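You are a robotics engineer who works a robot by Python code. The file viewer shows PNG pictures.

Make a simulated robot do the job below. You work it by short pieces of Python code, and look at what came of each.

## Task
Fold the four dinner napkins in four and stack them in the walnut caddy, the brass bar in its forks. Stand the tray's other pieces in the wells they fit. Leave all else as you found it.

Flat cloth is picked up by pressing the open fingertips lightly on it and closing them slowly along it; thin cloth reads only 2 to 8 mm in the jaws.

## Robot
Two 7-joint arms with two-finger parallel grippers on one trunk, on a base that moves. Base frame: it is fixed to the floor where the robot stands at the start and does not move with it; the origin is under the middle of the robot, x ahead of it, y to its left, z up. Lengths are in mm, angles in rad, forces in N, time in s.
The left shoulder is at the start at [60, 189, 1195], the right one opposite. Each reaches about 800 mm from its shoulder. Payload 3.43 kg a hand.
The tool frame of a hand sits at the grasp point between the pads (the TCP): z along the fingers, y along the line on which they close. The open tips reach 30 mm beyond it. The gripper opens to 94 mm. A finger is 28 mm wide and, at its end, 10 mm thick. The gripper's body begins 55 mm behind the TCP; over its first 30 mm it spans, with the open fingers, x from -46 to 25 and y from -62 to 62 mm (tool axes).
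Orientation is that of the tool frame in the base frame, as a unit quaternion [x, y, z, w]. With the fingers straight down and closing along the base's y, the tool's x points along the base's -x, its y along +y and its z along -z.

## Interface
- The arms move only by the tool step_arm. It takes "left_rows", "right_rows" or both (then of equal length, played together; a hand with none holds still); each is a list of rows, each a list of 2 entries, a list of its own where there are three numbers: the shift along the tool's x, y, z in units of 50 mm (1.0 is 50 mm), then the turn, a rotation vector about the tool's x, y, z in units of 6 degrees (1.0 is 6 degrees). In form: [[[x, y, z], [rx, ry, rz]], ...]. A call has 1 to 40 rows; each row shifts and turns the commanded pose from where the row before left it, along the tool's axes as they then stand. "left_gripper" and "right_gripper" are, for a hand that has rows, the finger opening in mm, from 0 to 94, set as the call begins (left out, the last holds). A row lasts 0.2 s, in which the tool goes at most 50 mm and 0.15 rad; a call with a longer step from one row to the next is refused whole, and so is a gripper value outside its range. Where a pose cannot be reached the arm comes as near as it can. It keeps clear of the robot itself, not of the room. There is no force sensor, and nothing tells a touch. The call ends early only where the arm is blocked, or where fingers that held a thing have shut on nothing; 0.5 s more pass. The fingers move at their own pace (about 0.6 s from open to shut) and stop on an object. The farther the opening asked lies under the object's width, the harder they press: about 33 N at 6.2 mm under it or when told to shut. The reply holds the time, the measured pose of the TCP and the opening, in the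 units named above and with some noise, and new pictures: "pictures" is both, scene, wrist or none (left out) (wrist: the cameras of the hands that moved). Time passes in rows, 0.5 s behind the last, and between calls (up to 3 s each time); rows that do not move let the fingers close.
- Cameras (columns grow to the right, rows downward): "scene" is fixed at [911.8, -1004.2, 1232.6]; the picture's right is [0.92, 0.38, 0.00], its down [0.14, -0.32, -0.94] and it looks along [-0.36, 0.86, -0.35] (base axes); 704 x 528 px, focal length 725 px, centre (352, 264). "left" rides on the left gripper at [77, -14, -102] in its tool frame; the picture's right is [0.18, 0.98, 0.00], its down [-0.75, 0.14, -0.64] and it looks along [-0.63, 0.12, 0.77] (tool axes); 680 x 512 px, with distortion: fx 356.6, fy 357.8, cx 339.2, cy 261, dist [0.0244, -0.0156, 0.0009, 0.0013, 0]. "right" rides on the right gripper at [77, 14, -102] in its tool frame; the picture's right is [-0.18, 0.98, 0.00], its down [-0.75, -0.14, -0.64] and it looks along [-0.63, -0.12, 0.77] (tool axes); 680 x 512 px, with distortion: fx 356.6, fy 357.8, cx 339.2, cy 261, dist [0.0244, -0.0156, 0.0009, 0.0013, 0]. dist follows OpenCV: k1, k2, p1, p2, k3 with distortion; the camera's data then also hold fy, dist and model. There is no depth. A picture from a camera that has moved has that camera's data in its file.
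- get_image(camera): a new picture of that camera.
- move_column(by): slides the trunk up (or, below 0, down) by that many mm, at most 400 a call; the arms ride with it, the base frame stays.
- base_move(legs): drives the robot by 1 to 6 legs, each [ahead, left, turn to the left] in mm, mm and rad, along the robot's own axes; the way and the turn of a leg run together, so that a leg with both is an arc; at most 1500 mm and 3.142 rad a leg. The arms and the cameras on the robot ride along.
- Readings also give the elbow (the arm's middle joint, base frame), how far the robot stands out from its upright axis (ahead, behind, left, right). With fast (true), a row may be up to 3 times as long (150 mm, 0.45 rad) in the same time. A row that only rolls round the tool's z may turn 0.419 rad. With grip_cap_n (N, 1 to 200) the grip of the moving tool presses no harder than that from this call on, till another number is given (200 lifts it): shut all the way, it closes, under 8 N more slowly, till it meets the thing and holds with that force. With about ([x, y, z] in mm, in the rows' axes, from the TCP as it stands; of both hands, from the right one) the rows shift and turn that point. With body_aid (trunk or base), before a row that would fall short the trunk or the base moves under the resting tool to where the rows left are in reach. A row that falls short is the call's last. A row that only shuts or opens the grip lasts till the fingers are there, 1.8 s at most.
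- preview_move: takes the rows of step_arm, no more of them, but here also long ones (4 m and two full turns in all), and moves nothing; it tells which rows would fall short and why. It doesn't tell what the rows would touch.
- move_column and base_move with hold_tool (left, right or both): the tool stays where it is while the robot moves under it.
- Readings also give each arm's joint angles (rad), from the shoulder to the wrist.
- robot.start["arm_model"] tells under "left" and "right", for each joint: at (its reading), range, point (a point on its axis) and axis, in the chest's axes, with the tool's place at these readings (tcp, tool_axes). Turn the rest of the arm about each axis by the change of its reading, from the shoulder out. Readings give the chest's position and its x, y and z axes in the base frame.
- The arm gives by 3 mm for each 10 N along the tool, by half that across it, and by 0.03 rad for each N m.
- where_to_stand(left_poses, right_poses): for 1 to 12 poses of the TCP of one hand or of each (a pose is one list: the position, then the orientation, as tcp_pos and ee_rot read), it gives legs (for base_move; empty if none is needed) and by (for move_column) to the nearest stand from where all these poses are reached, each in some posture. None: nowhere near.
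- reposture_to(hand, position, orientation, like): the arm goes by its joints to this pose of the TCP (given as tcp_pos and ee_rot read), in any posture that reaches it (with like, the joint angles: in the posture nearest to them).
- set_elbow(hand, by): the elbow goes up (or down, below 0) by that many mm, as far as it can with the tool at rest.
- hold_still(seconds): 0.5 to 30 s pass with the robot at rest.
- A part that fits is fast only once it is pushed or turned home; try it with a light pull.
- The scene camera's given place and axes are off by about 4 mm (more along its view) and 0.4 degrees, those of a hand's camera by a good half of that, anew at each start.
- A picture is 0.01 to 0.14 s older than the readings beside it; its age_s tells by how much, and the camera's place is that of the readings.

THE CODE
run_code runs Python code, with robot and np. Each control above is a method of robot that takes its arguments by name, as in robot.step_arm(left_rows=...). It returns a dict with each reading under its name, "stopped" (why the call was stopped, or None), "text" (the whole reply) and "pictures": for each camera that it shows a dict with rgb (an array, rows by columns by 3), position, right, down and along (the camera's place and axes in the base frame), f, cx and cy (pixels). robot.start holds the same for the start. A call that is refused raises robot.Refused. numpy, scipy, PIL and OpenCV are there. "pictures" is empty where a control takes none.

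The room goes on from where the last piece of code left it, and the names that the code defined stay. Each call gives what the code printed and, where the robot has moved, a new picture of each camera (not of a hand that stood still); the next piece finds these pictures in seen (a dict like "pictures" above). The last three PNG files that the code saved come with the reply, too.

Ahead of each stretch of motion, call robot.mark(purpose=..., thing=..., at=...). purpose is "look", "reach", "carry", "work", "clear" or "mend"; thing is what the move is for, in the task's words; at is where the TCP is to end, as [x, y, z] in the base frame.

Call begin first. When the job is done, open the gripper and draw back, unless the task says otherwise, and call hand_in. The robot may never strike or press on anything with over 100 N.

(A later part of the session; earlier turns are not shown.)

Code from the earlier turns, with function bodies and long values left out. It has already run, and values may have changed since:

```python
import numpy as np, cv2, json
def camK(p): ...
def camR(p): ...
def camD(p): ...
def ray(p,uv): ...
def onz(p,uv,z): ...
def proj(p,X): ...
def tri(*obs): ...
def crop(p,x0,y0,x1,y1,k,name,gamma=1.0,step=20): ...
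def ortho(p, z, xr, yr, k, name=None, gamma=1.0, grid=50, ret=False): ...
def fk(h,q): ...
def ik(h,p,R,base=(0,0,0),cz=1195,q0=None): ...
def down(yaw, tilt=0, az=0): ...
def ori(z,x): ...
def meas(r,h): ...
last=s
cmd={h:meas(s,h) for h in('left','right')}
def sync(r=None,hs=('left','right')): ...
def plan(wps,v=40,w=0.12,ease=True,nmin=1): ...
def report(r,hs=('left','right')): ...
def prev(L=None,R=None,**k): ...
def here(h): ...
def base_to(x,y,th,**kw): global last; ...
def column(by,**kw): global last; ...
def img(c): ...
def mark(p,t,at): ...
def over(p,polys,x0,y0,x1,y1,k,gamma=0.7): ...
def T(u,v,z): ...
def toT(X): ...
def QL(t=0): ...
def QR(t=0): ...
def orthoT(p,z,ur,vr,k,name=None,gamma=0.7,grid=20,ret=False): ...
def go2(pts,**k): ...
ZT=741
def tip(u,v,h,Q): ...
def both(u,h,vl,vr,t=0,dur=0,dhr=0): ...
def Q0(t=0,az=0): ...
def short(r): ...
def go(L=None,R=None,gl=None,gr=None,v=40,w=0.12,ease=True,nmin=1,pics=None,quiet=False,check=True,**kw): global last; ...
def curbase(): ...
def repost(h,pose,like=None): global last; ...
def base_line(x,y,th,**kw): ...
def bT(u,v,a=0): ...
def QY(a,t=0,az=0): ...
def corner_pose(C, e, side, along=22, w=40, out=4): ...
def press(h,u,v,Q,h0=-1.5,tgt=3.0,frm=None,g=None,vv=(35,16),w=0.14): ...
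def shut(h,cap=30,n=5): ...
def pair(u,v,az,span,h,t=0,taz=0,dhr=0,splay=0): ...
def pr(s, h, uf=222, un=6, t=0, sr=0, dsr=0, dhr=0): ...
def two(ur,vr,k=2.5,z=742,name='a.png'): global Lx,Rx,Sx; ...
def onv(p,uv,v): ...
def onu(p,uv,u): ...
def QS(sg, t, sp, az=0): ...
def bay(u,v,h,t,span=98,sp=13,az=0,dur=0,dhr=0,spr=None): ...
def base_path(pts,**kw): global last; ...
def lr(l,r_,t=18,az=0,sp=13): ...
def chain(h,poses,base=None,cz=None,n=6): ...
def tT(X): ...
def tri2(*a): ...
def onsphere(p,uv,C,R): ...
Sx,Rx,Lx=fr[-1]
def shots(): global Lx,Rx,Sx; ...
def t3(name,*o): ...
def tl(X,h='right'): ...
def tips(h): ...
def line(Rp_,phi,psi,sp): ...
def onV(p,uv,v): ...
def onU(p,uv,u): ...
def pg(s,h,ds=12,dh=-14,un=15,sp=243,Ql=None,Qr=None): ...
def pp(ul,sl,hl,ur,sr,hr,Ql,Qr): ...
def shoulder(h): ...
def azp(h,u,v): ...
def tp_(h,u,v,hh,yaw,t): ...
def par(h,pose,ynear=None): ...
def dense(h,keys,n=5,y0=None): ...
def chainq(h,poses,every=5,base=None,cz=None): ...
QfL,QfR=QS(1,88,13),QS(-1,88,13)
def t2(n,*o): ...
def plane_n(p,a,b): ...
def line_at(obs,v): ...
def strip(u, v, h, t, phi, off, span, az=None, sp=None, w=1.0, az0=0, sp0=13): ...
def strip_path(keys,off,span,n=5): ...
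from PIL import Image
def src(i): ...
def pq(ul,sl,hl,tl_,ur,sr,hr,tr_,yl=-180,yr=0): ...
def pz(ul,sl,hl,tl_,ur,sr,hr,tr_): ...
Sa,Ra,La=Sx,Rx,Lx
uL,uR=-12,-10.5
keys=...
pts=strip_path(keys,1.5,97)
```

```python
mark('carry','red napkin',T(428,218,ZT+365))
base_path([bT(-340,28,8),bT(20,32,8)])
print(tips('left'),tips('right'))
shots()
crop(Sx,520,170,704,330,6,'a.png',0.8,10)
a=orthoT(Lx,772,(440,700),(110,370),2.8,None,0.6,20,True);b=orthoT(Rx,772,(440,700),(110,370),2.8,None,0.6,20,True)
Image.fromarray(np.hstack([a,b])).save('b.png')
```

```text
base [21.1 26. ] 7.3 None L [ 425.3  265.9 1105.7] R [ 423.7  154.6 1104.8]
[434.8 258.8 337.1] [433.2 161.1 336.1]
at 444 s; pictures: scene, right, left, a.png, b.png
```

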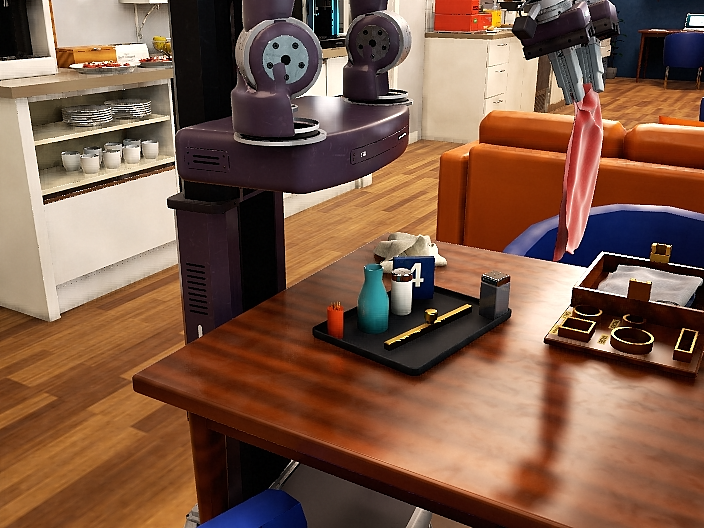

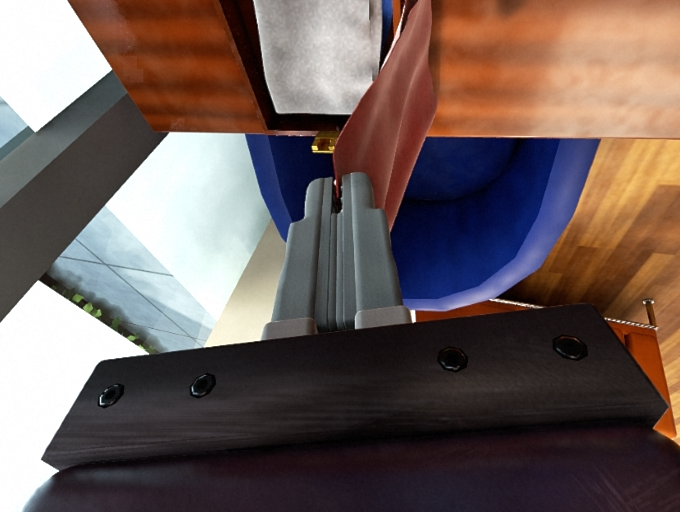

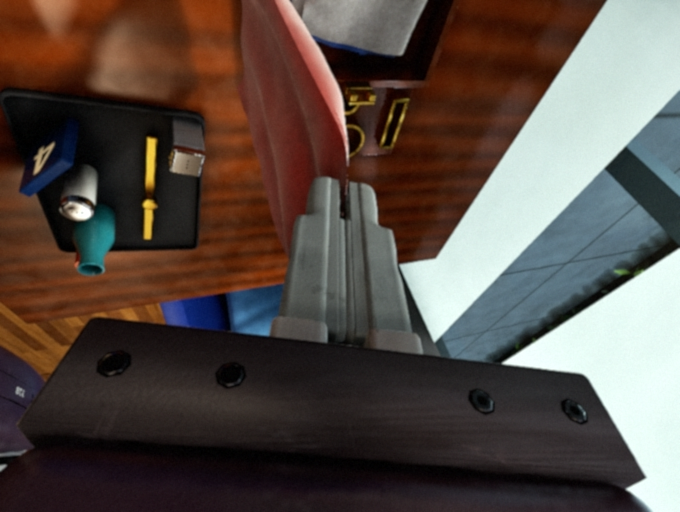

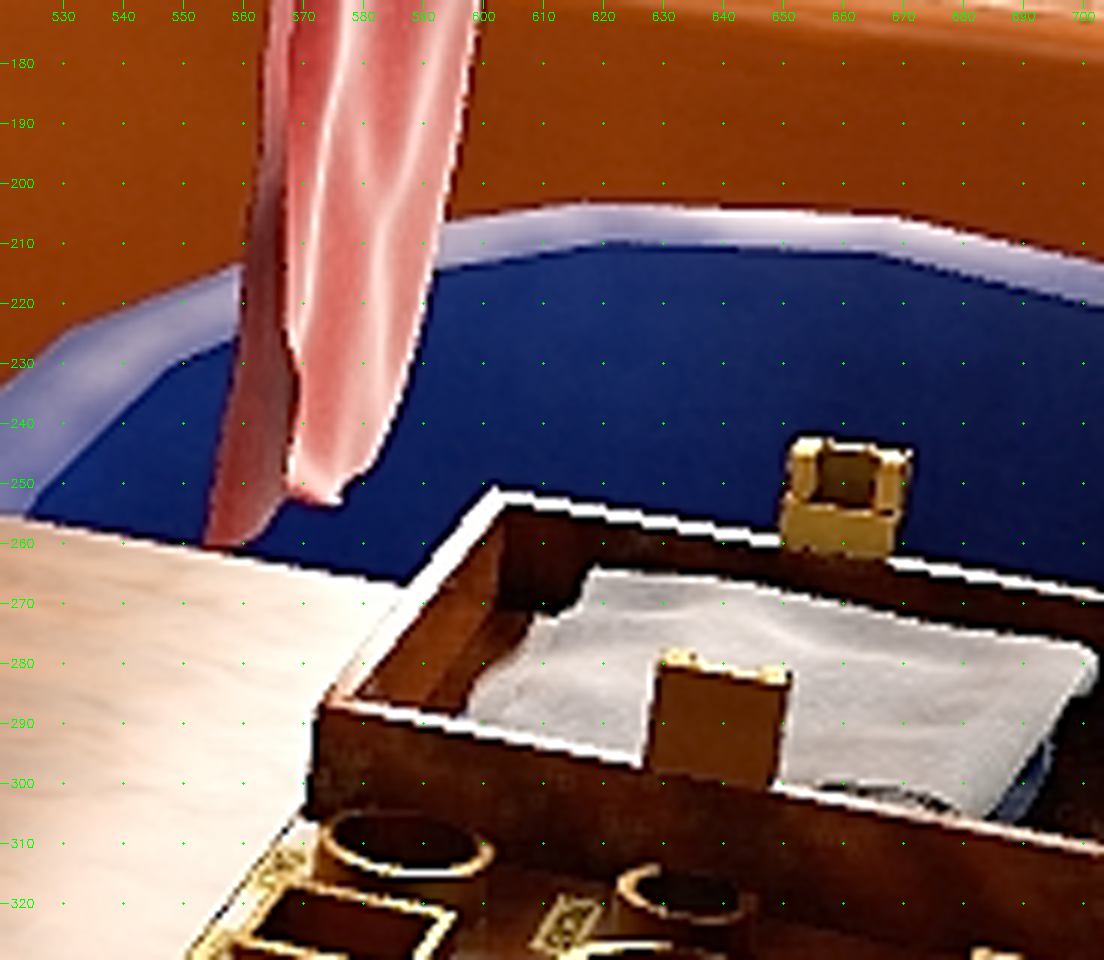

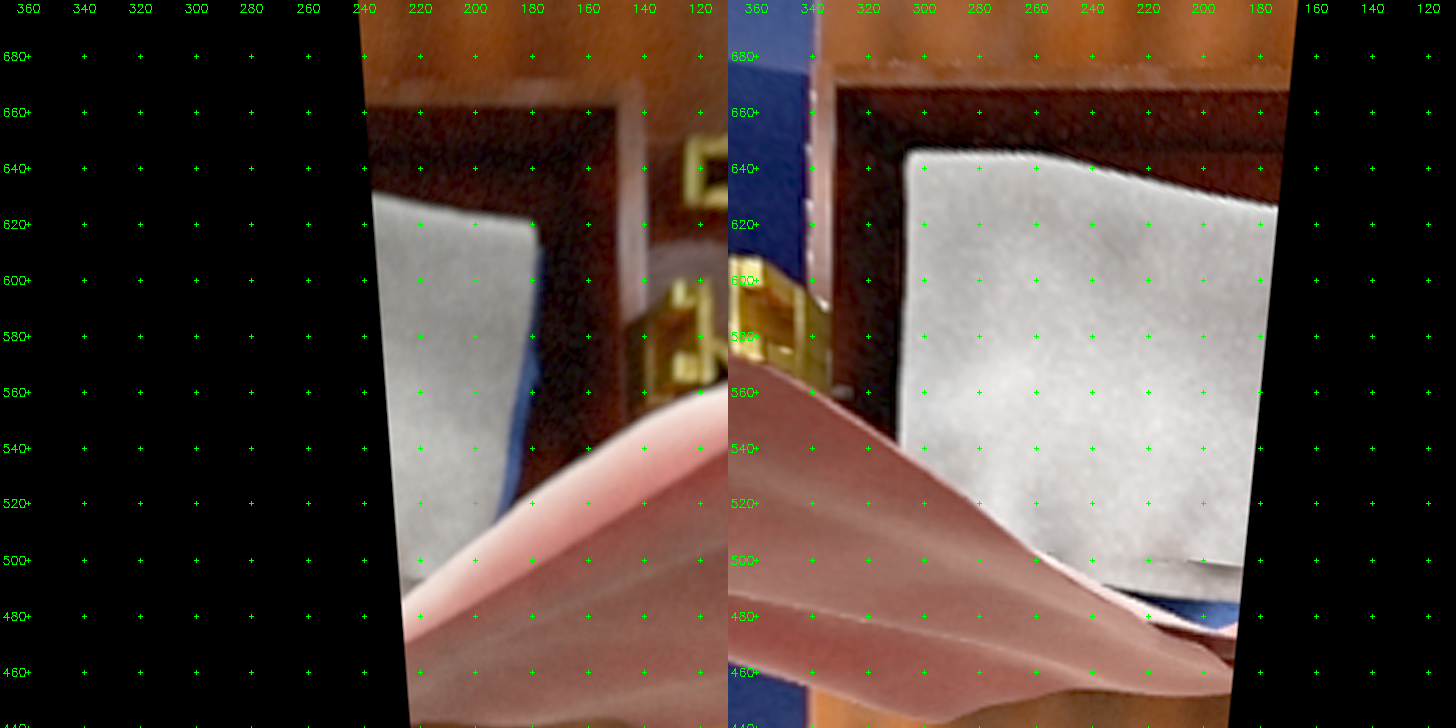

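```python
print([tT(onV(Sx,uv,v)) for uv,v in[((554,260),142),((569,251),150),((583,247),278)]])
vb=238
keys=[(434,210,336.6,19,90,0,-0.7),(488,vb,324,19,90,0,0),(505,vb,296,19,90,0,0),(524,vb,274,19,92,0,0),(564,vb,243,21,98,0,0),(614,vb,197,23,100,0,0),(641,vb,156,25,95,0,0),(645,vb,136,25,90,0,0)]
pts=strip_path(keys,1.5,97,n=3)
mark('work','red napkin',T(645,vb,ZT+165))
r=go2(pts,v=24,w=0.11)
shots()
crop(Sx,540,150,704,330,6,'a.png',0.8,10)
a=orthoT(Lx,772,(440,700),(110,370),2.8,None,0.6,20,True);b=orthoT(Rx,772,(440,700),(110,370),2.8,None,0.6,20,True)
Image.fromarray(np.hstack([a,b])).save('b.png')
```

```text
[array([426.3, 142. ,  83.2]), array([446.7, 150. ,  99.9]), array([441. , 278. ,  67.2])]
left pos [1014.9  262.1  904.9] err [ 0.1 -1.   0.7] aerr 0.003 grip 2.2 q [0.105, 0.874, 0.51, 0.942, 0.658, 0.538, -2.381]
right pos [999.  154.  903.2] err [-0.7  0.4  0.5] aerr 0.006 grip 2.2 q [-0.45, 0.972, 0.483, 0.775, -0.075, 0.424, -0.986]
at 448 s; pictures: scene, right, left, a.png, b.png
```

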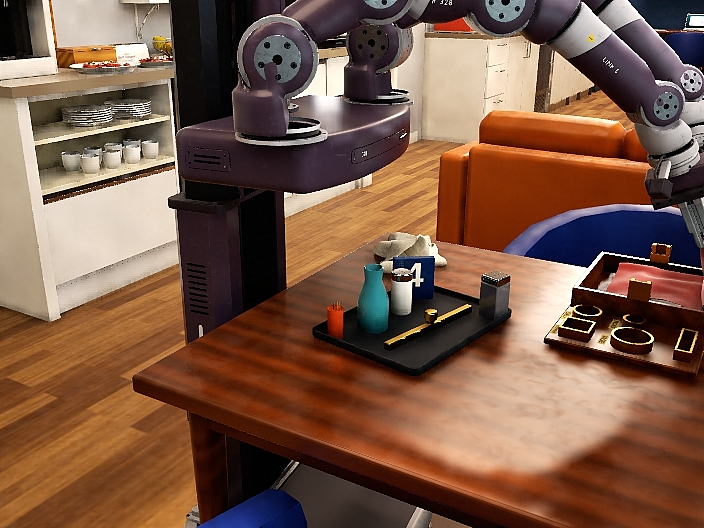

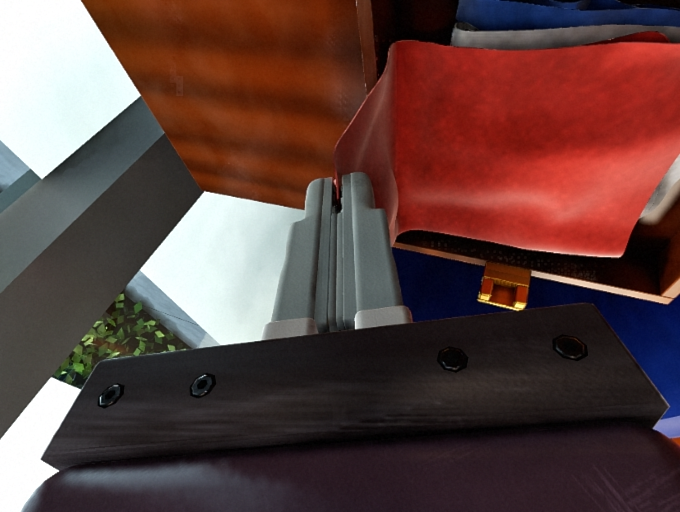

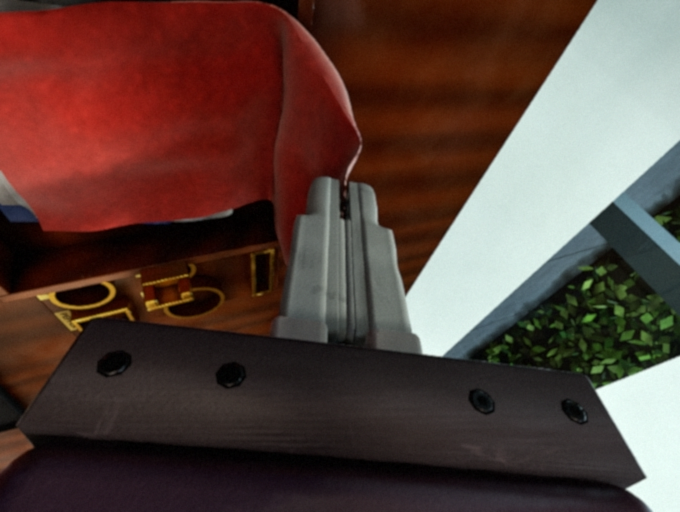

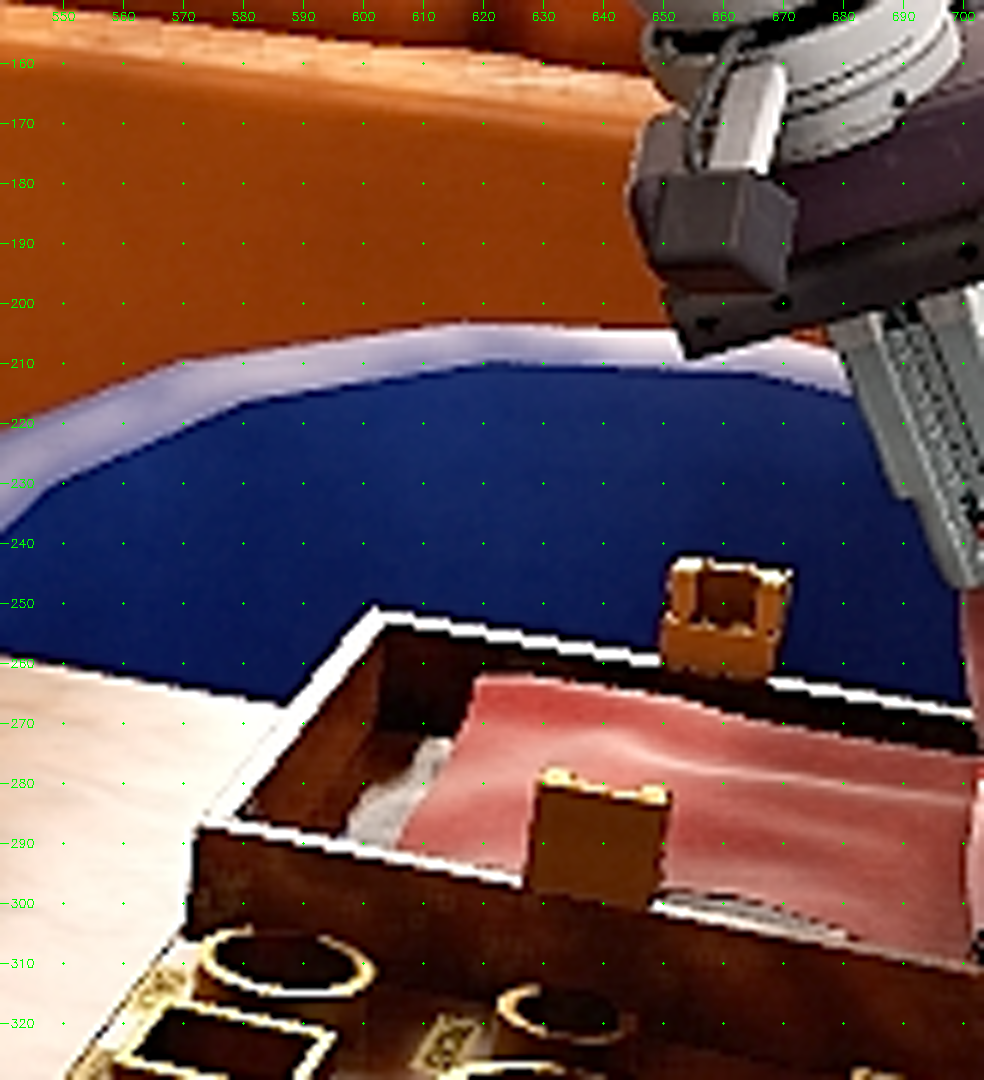

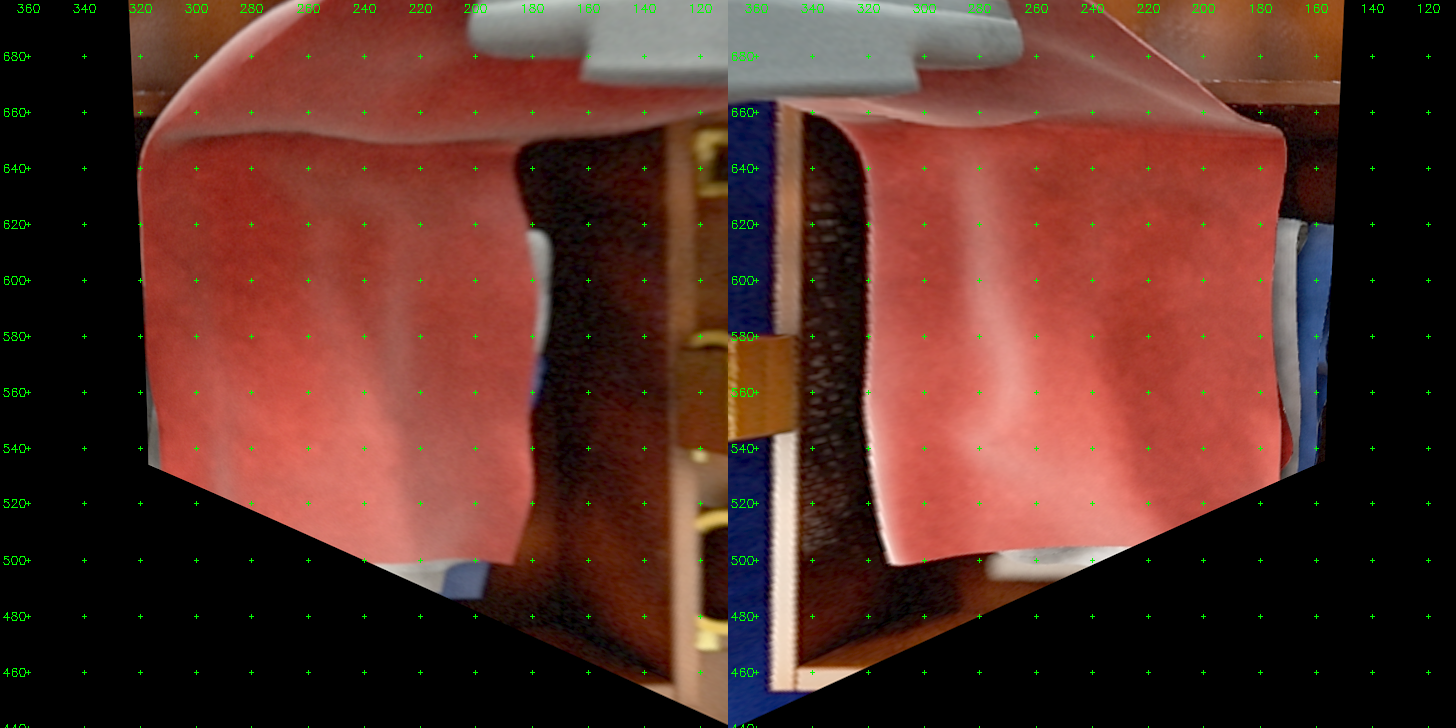

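```python
keys=[(645,vb,136,25,90,0,0),(611,240,143,22,75,0,-2),(573,242,130,19,50,0,-4),(542,243,101,16,28,0,-5),(524,244,70,15,12,0,-6)]
pts=strip_path(keys,1.5,97,n=3)
mark('work','red napkin',T(524,244,ZT+100))
r=go2(pts,v=20,w=0.11)
shots()
crop(Sx,540,190,704,330,7,'a.png',0.8,10)
a=orthoT(Lx,781,(440,700),(110,370),2.8,None,0.6,20,True);b=orthoT(Rx,781,(440,700),(110,370),2.8,None,0.6,20,True)
Image.fromarray(np.hstack([a,b])).save('b.png'); print(tips('left'),tips('right'))
```

```text
left pos [904.8 284.5 839.6] err [-0.8 -0.3  0.2] aerr 0.006 grip 2.2 q [0.169, 0.737, 0.742, 1.126, 0.71, 0.487, -2.623]
right pos [880.1 178.1 839.2] err [-0.5  1.   0.1] aerr 0.005 grip 2.2 q [-0.585, 0.82, 0.696, 1.005, -0.112, 0.276, -0.686]
[528.3 292.3  70.2] [519.7 195.7  69.8]
at 450 s; pictures: scene, right, left, a.png, b.png
```

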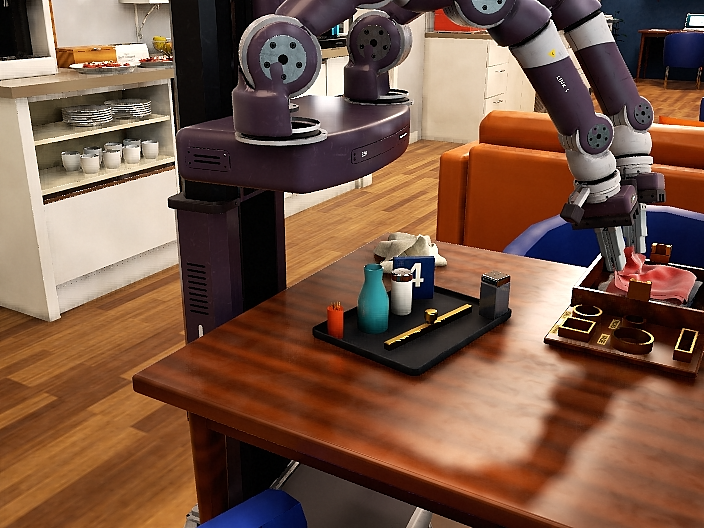

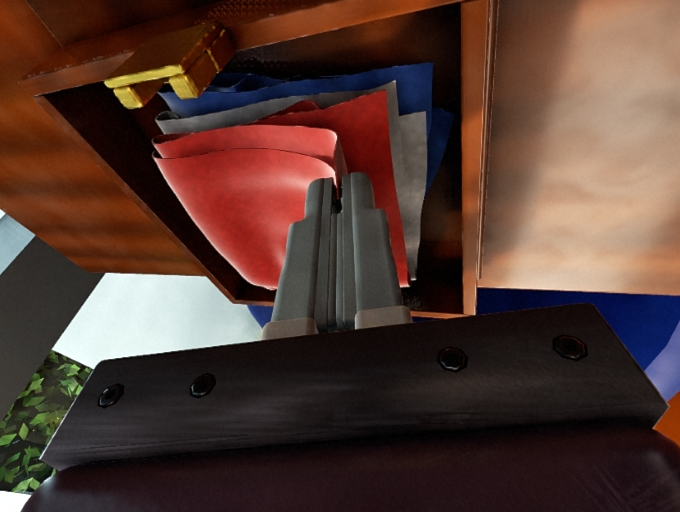

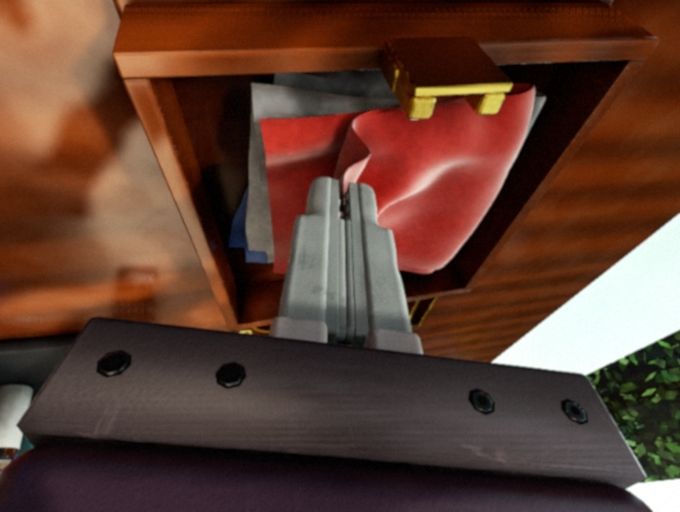

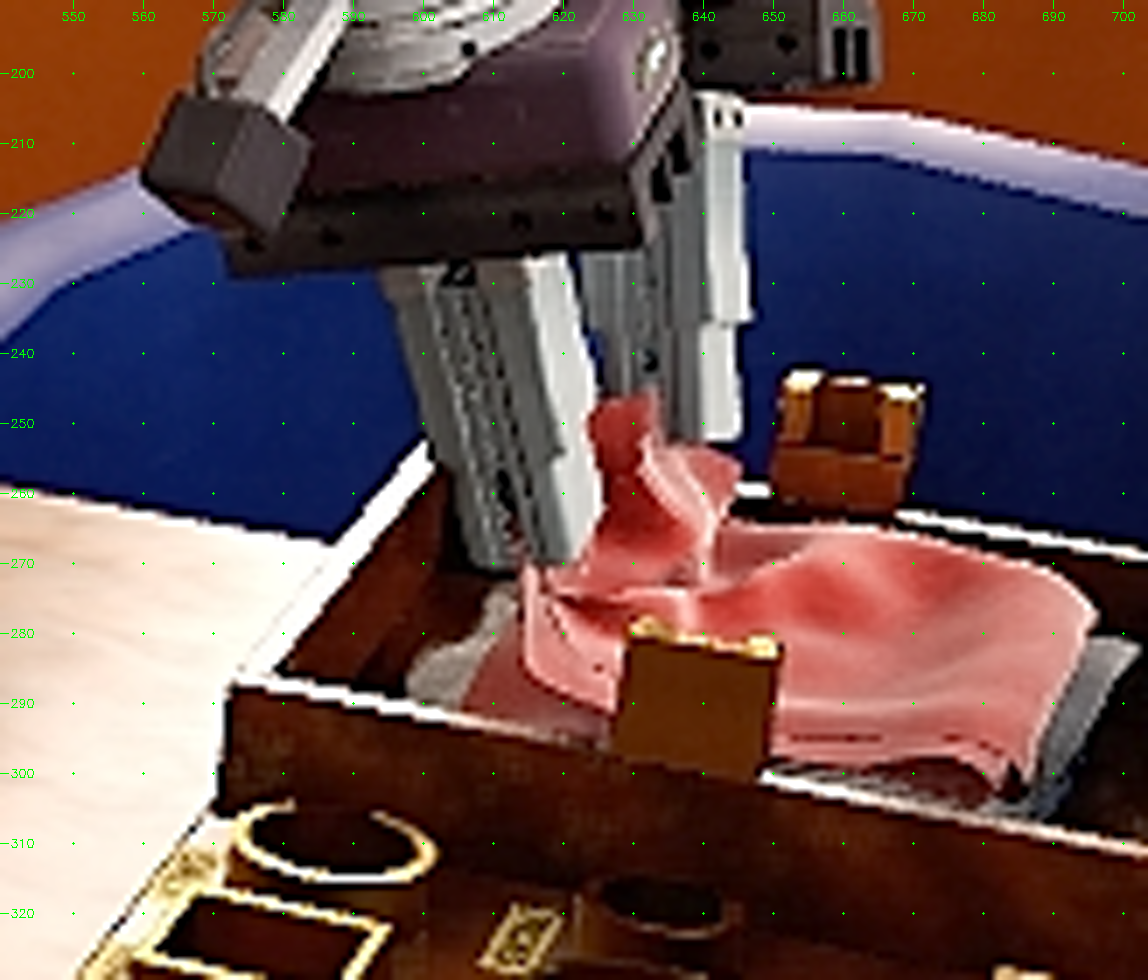

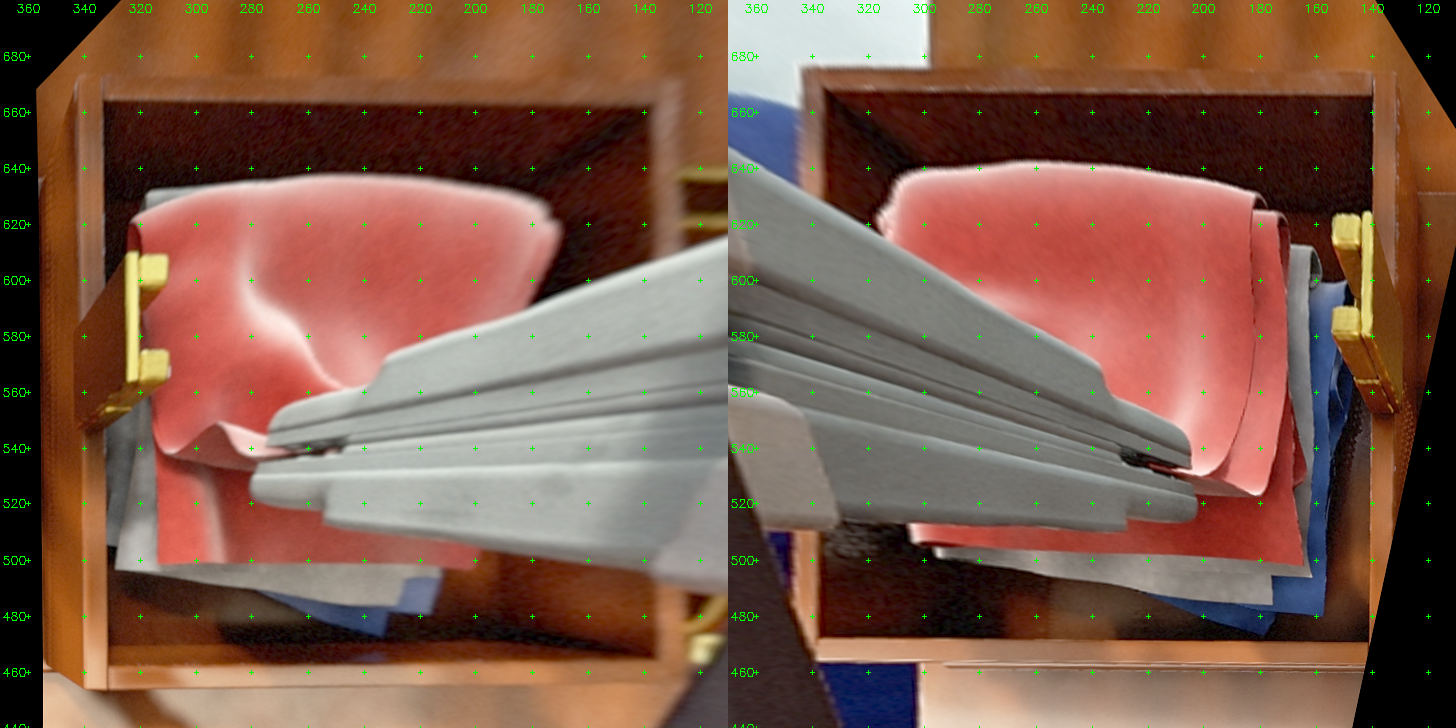

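```python
keys=[(524,244,70,15,12,0,-6),(515,244,58,15,8,0,-5)]
pts=strip_path(keys,1.5,97,n=1)
mark('work','red napkin',T(515,244,ZT+88))
r=go2(pts,v=14,w=0.11,quiet=True)
mark('clear','red napkin',T(440,205,ZT+200))
go2([(cmd['left'],cmd['right'])],gl=24,gr=24,nmin=1,ease=False,check=False,quiet=True)
r=go2([(tip(504,297,98,QS(1,13,13,-6)),tip(500,192,96,QS(-1,13,13,-6))),(tip(440,300,170,QS(1,4,4,-5)),tip(440,110,170,QS(-1,4,4,-5)))],v=[22,40])
shots()
crop(Sx,520,190,704,330,6,'a.png',0.8,10)
a=orthoT(Lx,785,(440,700),(110,370),2.8,None,0.6,20,True);b=orthoT(Rx,785,(440,700),(110,370),2.8,None,0.6,20,True)
Image.fromarray(np.hstack([a,b])).save('b.png')
```

```text
left pos [822.2 297.8 941. ] err [-1.1 -0.8  0.1] aerr 0.006 grip 24.4 q [0.124, 0.335, 0.672, 1.571, 0.182, 0.52, -2.065]
right pos [795.2 107.1 940.7] err [-1.2  0.8 -0.2] aerr 0.009 grip 24.1 q [-0.536, 0.354, 0.738, 1.412, 0.007, 0.529, -0.833]
at 453 s; pictures: scene, right, left, a.png, b.png
```

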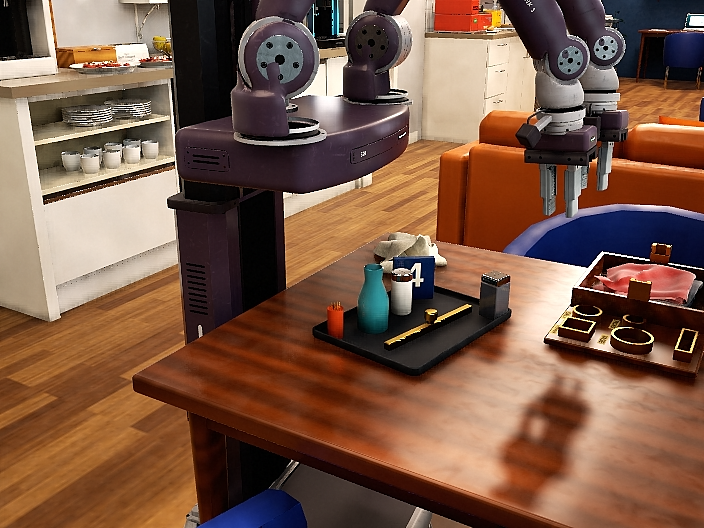

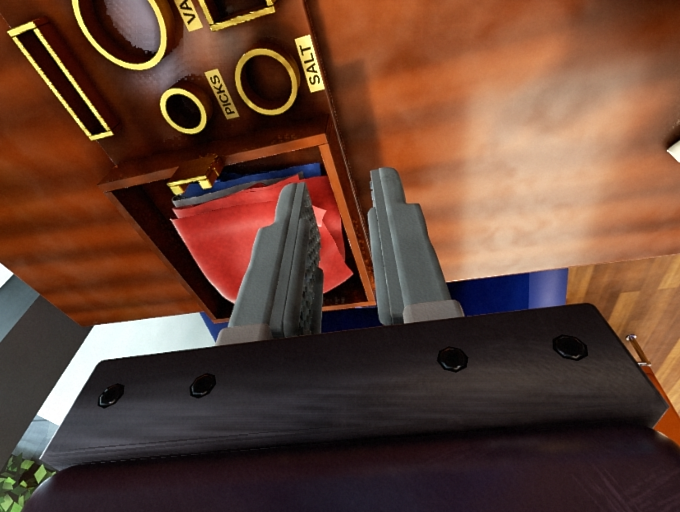

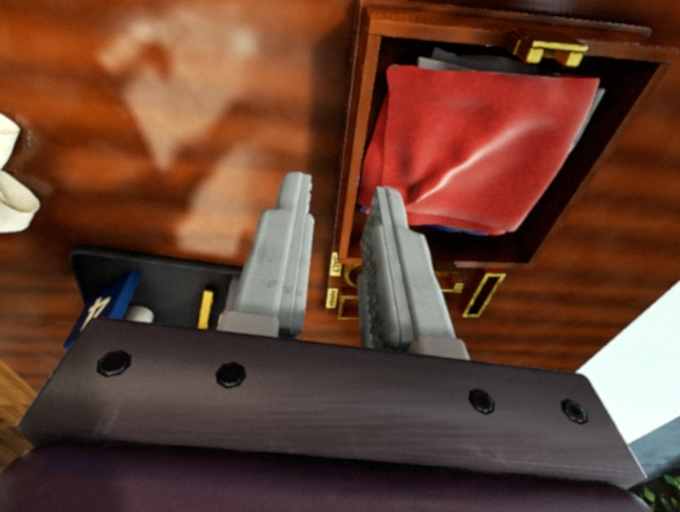

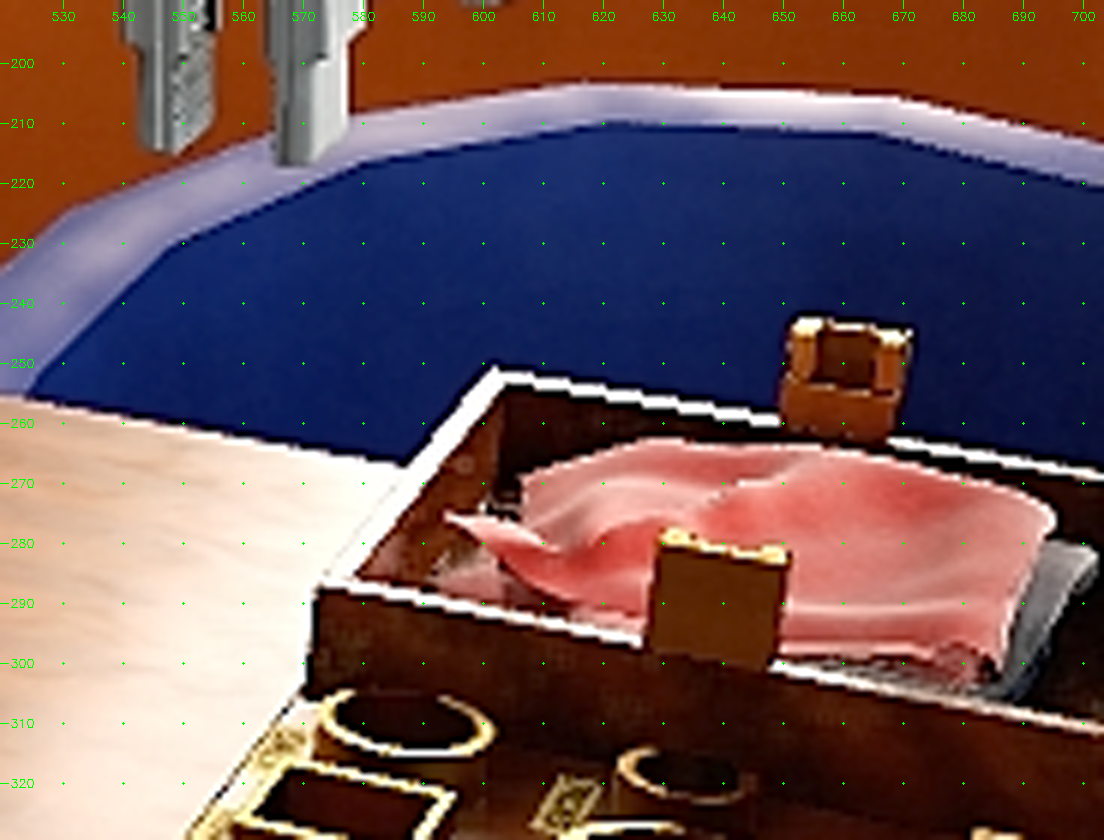

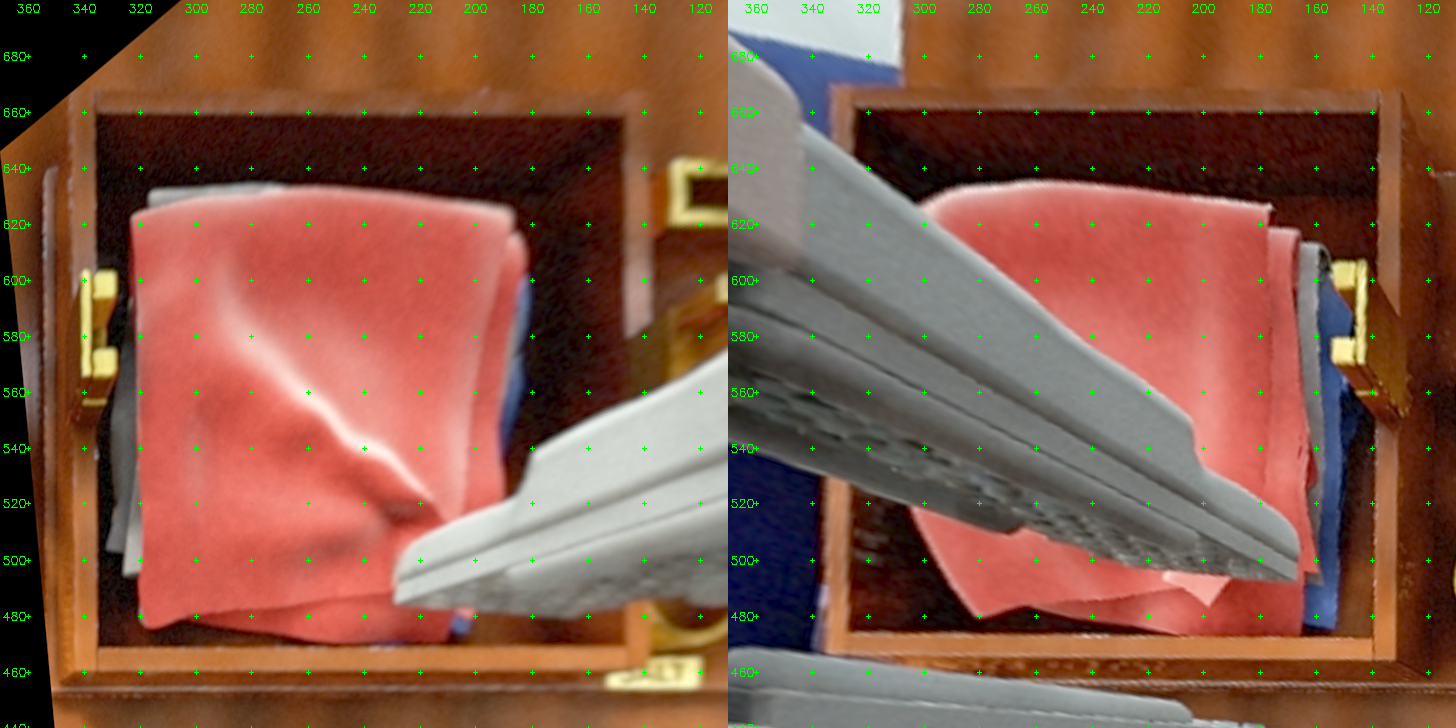

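```python
Rwell,Lwell=Rx,Lx
ims=[]
for n in['L0','Rw_','Lw_','Rr']:
    p=globals()[n]; print(n,tT(np.array(p['position'])))
    ims.append(orthoT(p,760,(10,240),(100,380),3.2,None,0.9,20,True))
Image.fromarray(np.vstack([np.hstack(ims[:2]),np.hstack(ims[2:])])).save('a.png')
crop(Sa,360,220,460,290,12,'b.png',1.2,10)
print(shoulder('left'),shoulder('right'))
```

```text
L0 [ 24.3  97.6 297.3]
Rw_ [ 23.1  64.1 423.4]
Lw_ [ 18.8 373.  443.1]
Rr [409.7  23.7 293.6]
[ 54.7 220.8] [ 102.6 -154.2]
at 453 s; pictures: a.png, b.png
```

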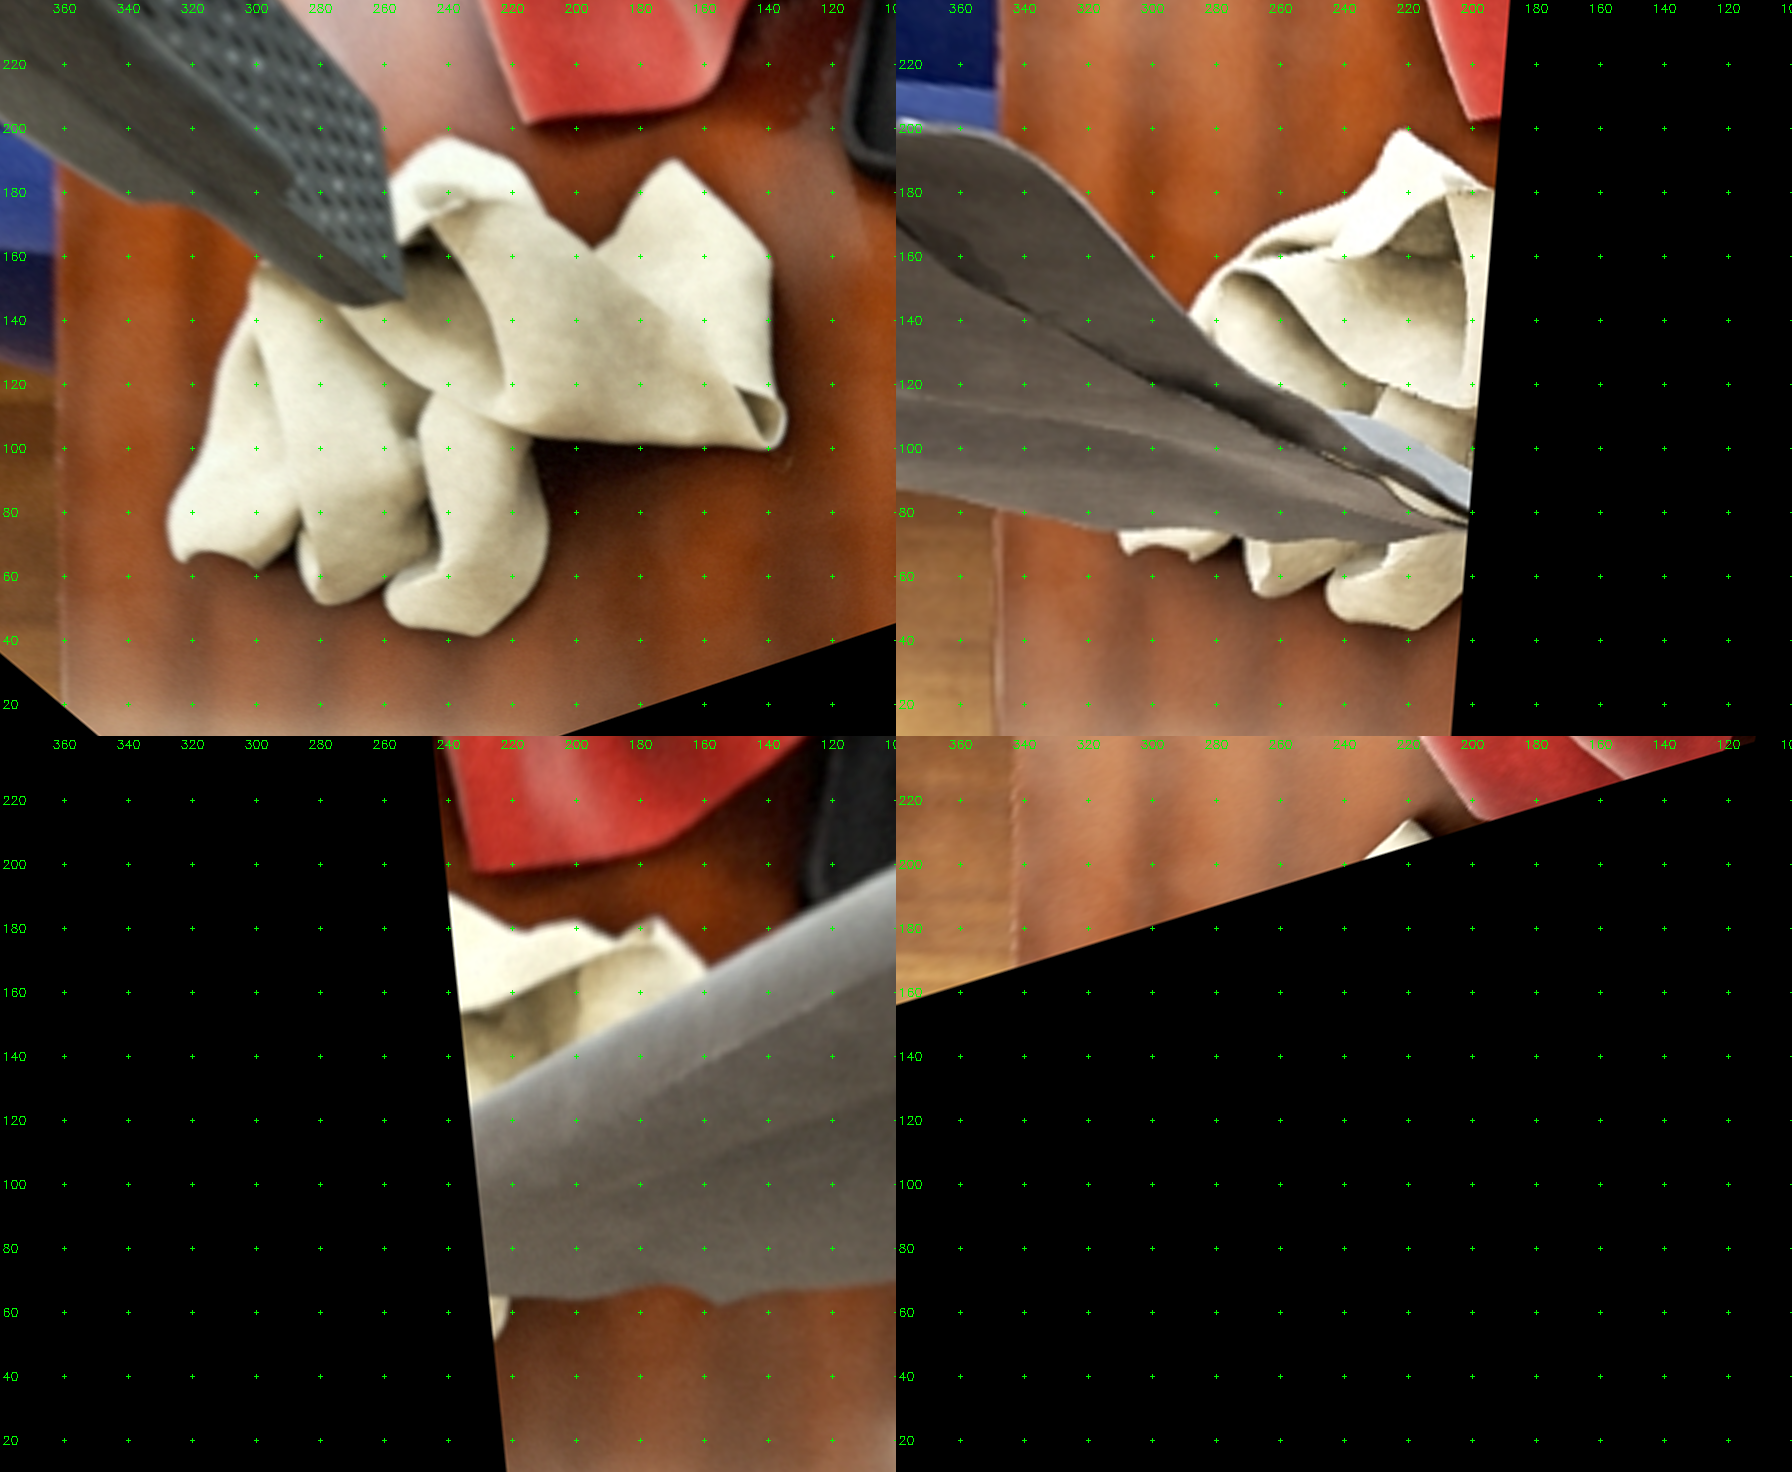

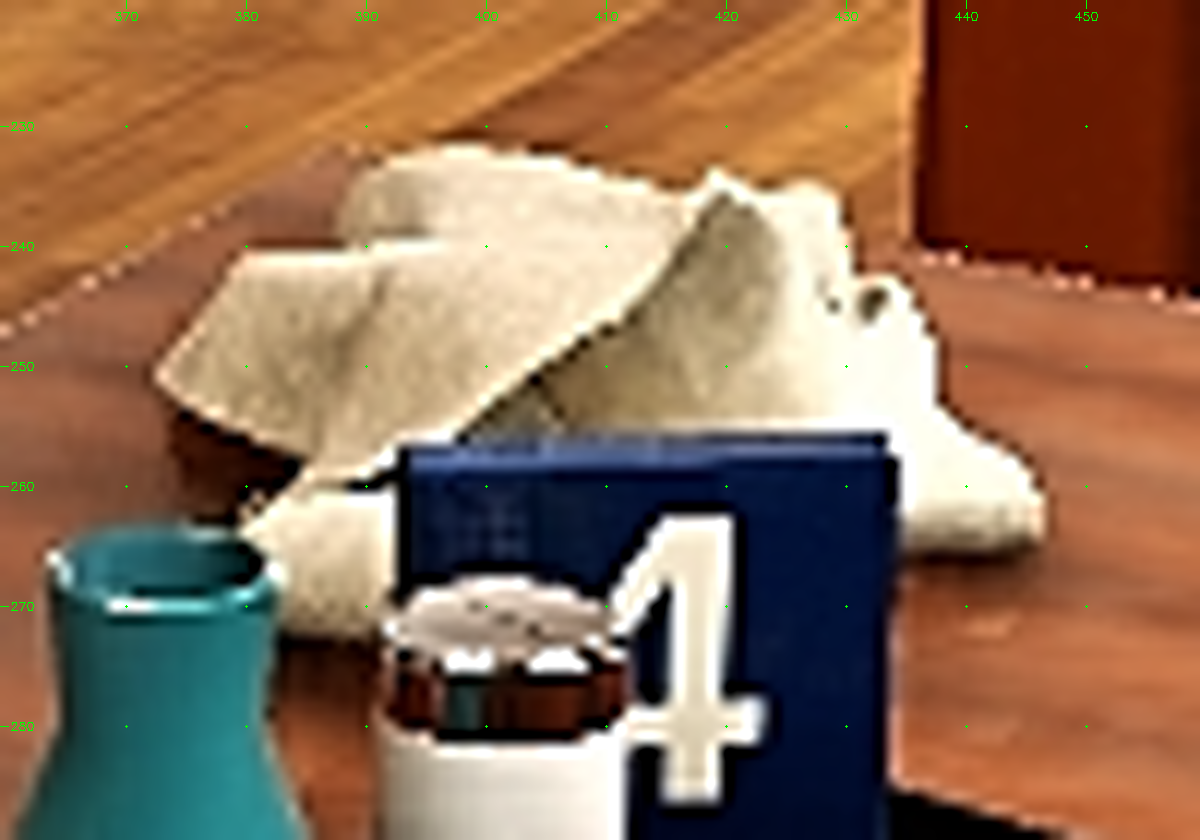

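```python
print([ (k,v) for k,v in last.items() if 'stand' in k or 'out' in k])
mark('reach','white napkin',T(190,175,ZT+200))
base_path([bT(-240,30,6)])
shots(); Wa=(Sx,Rx,Lx)
a=orthoT(Lx,755,(10,240),(100,380),3.4,None,1.1,20,True);b=orthoT(Rx,755,(10,240),(100,380),3.4,None,1.1,20,True)
Image.fromarray(np.hstack([a,b])).save('a.png'); print(tips('left'),tips('right'),shoulder('left'),shoulder('right'))
```

```text
[("left joints allow a turn about the tool's z of", [0.873, -5.061]), ("right joints allow a turn about the tool's z of", [3.84, -2.094]), ('stands out', [500.0, 250.0, 330.0, 280.0])]
base [-237.7   30.6] 5.9 None L [187.2 296.7 940.5] R [182.4 103.8 940. ]
[189.  294.3 169.6] [184.8 105.7 169.2] [-199.5  224.6] [-160.6 -151.4]
at 455 s; pictures: scene, right, left, a.png
```

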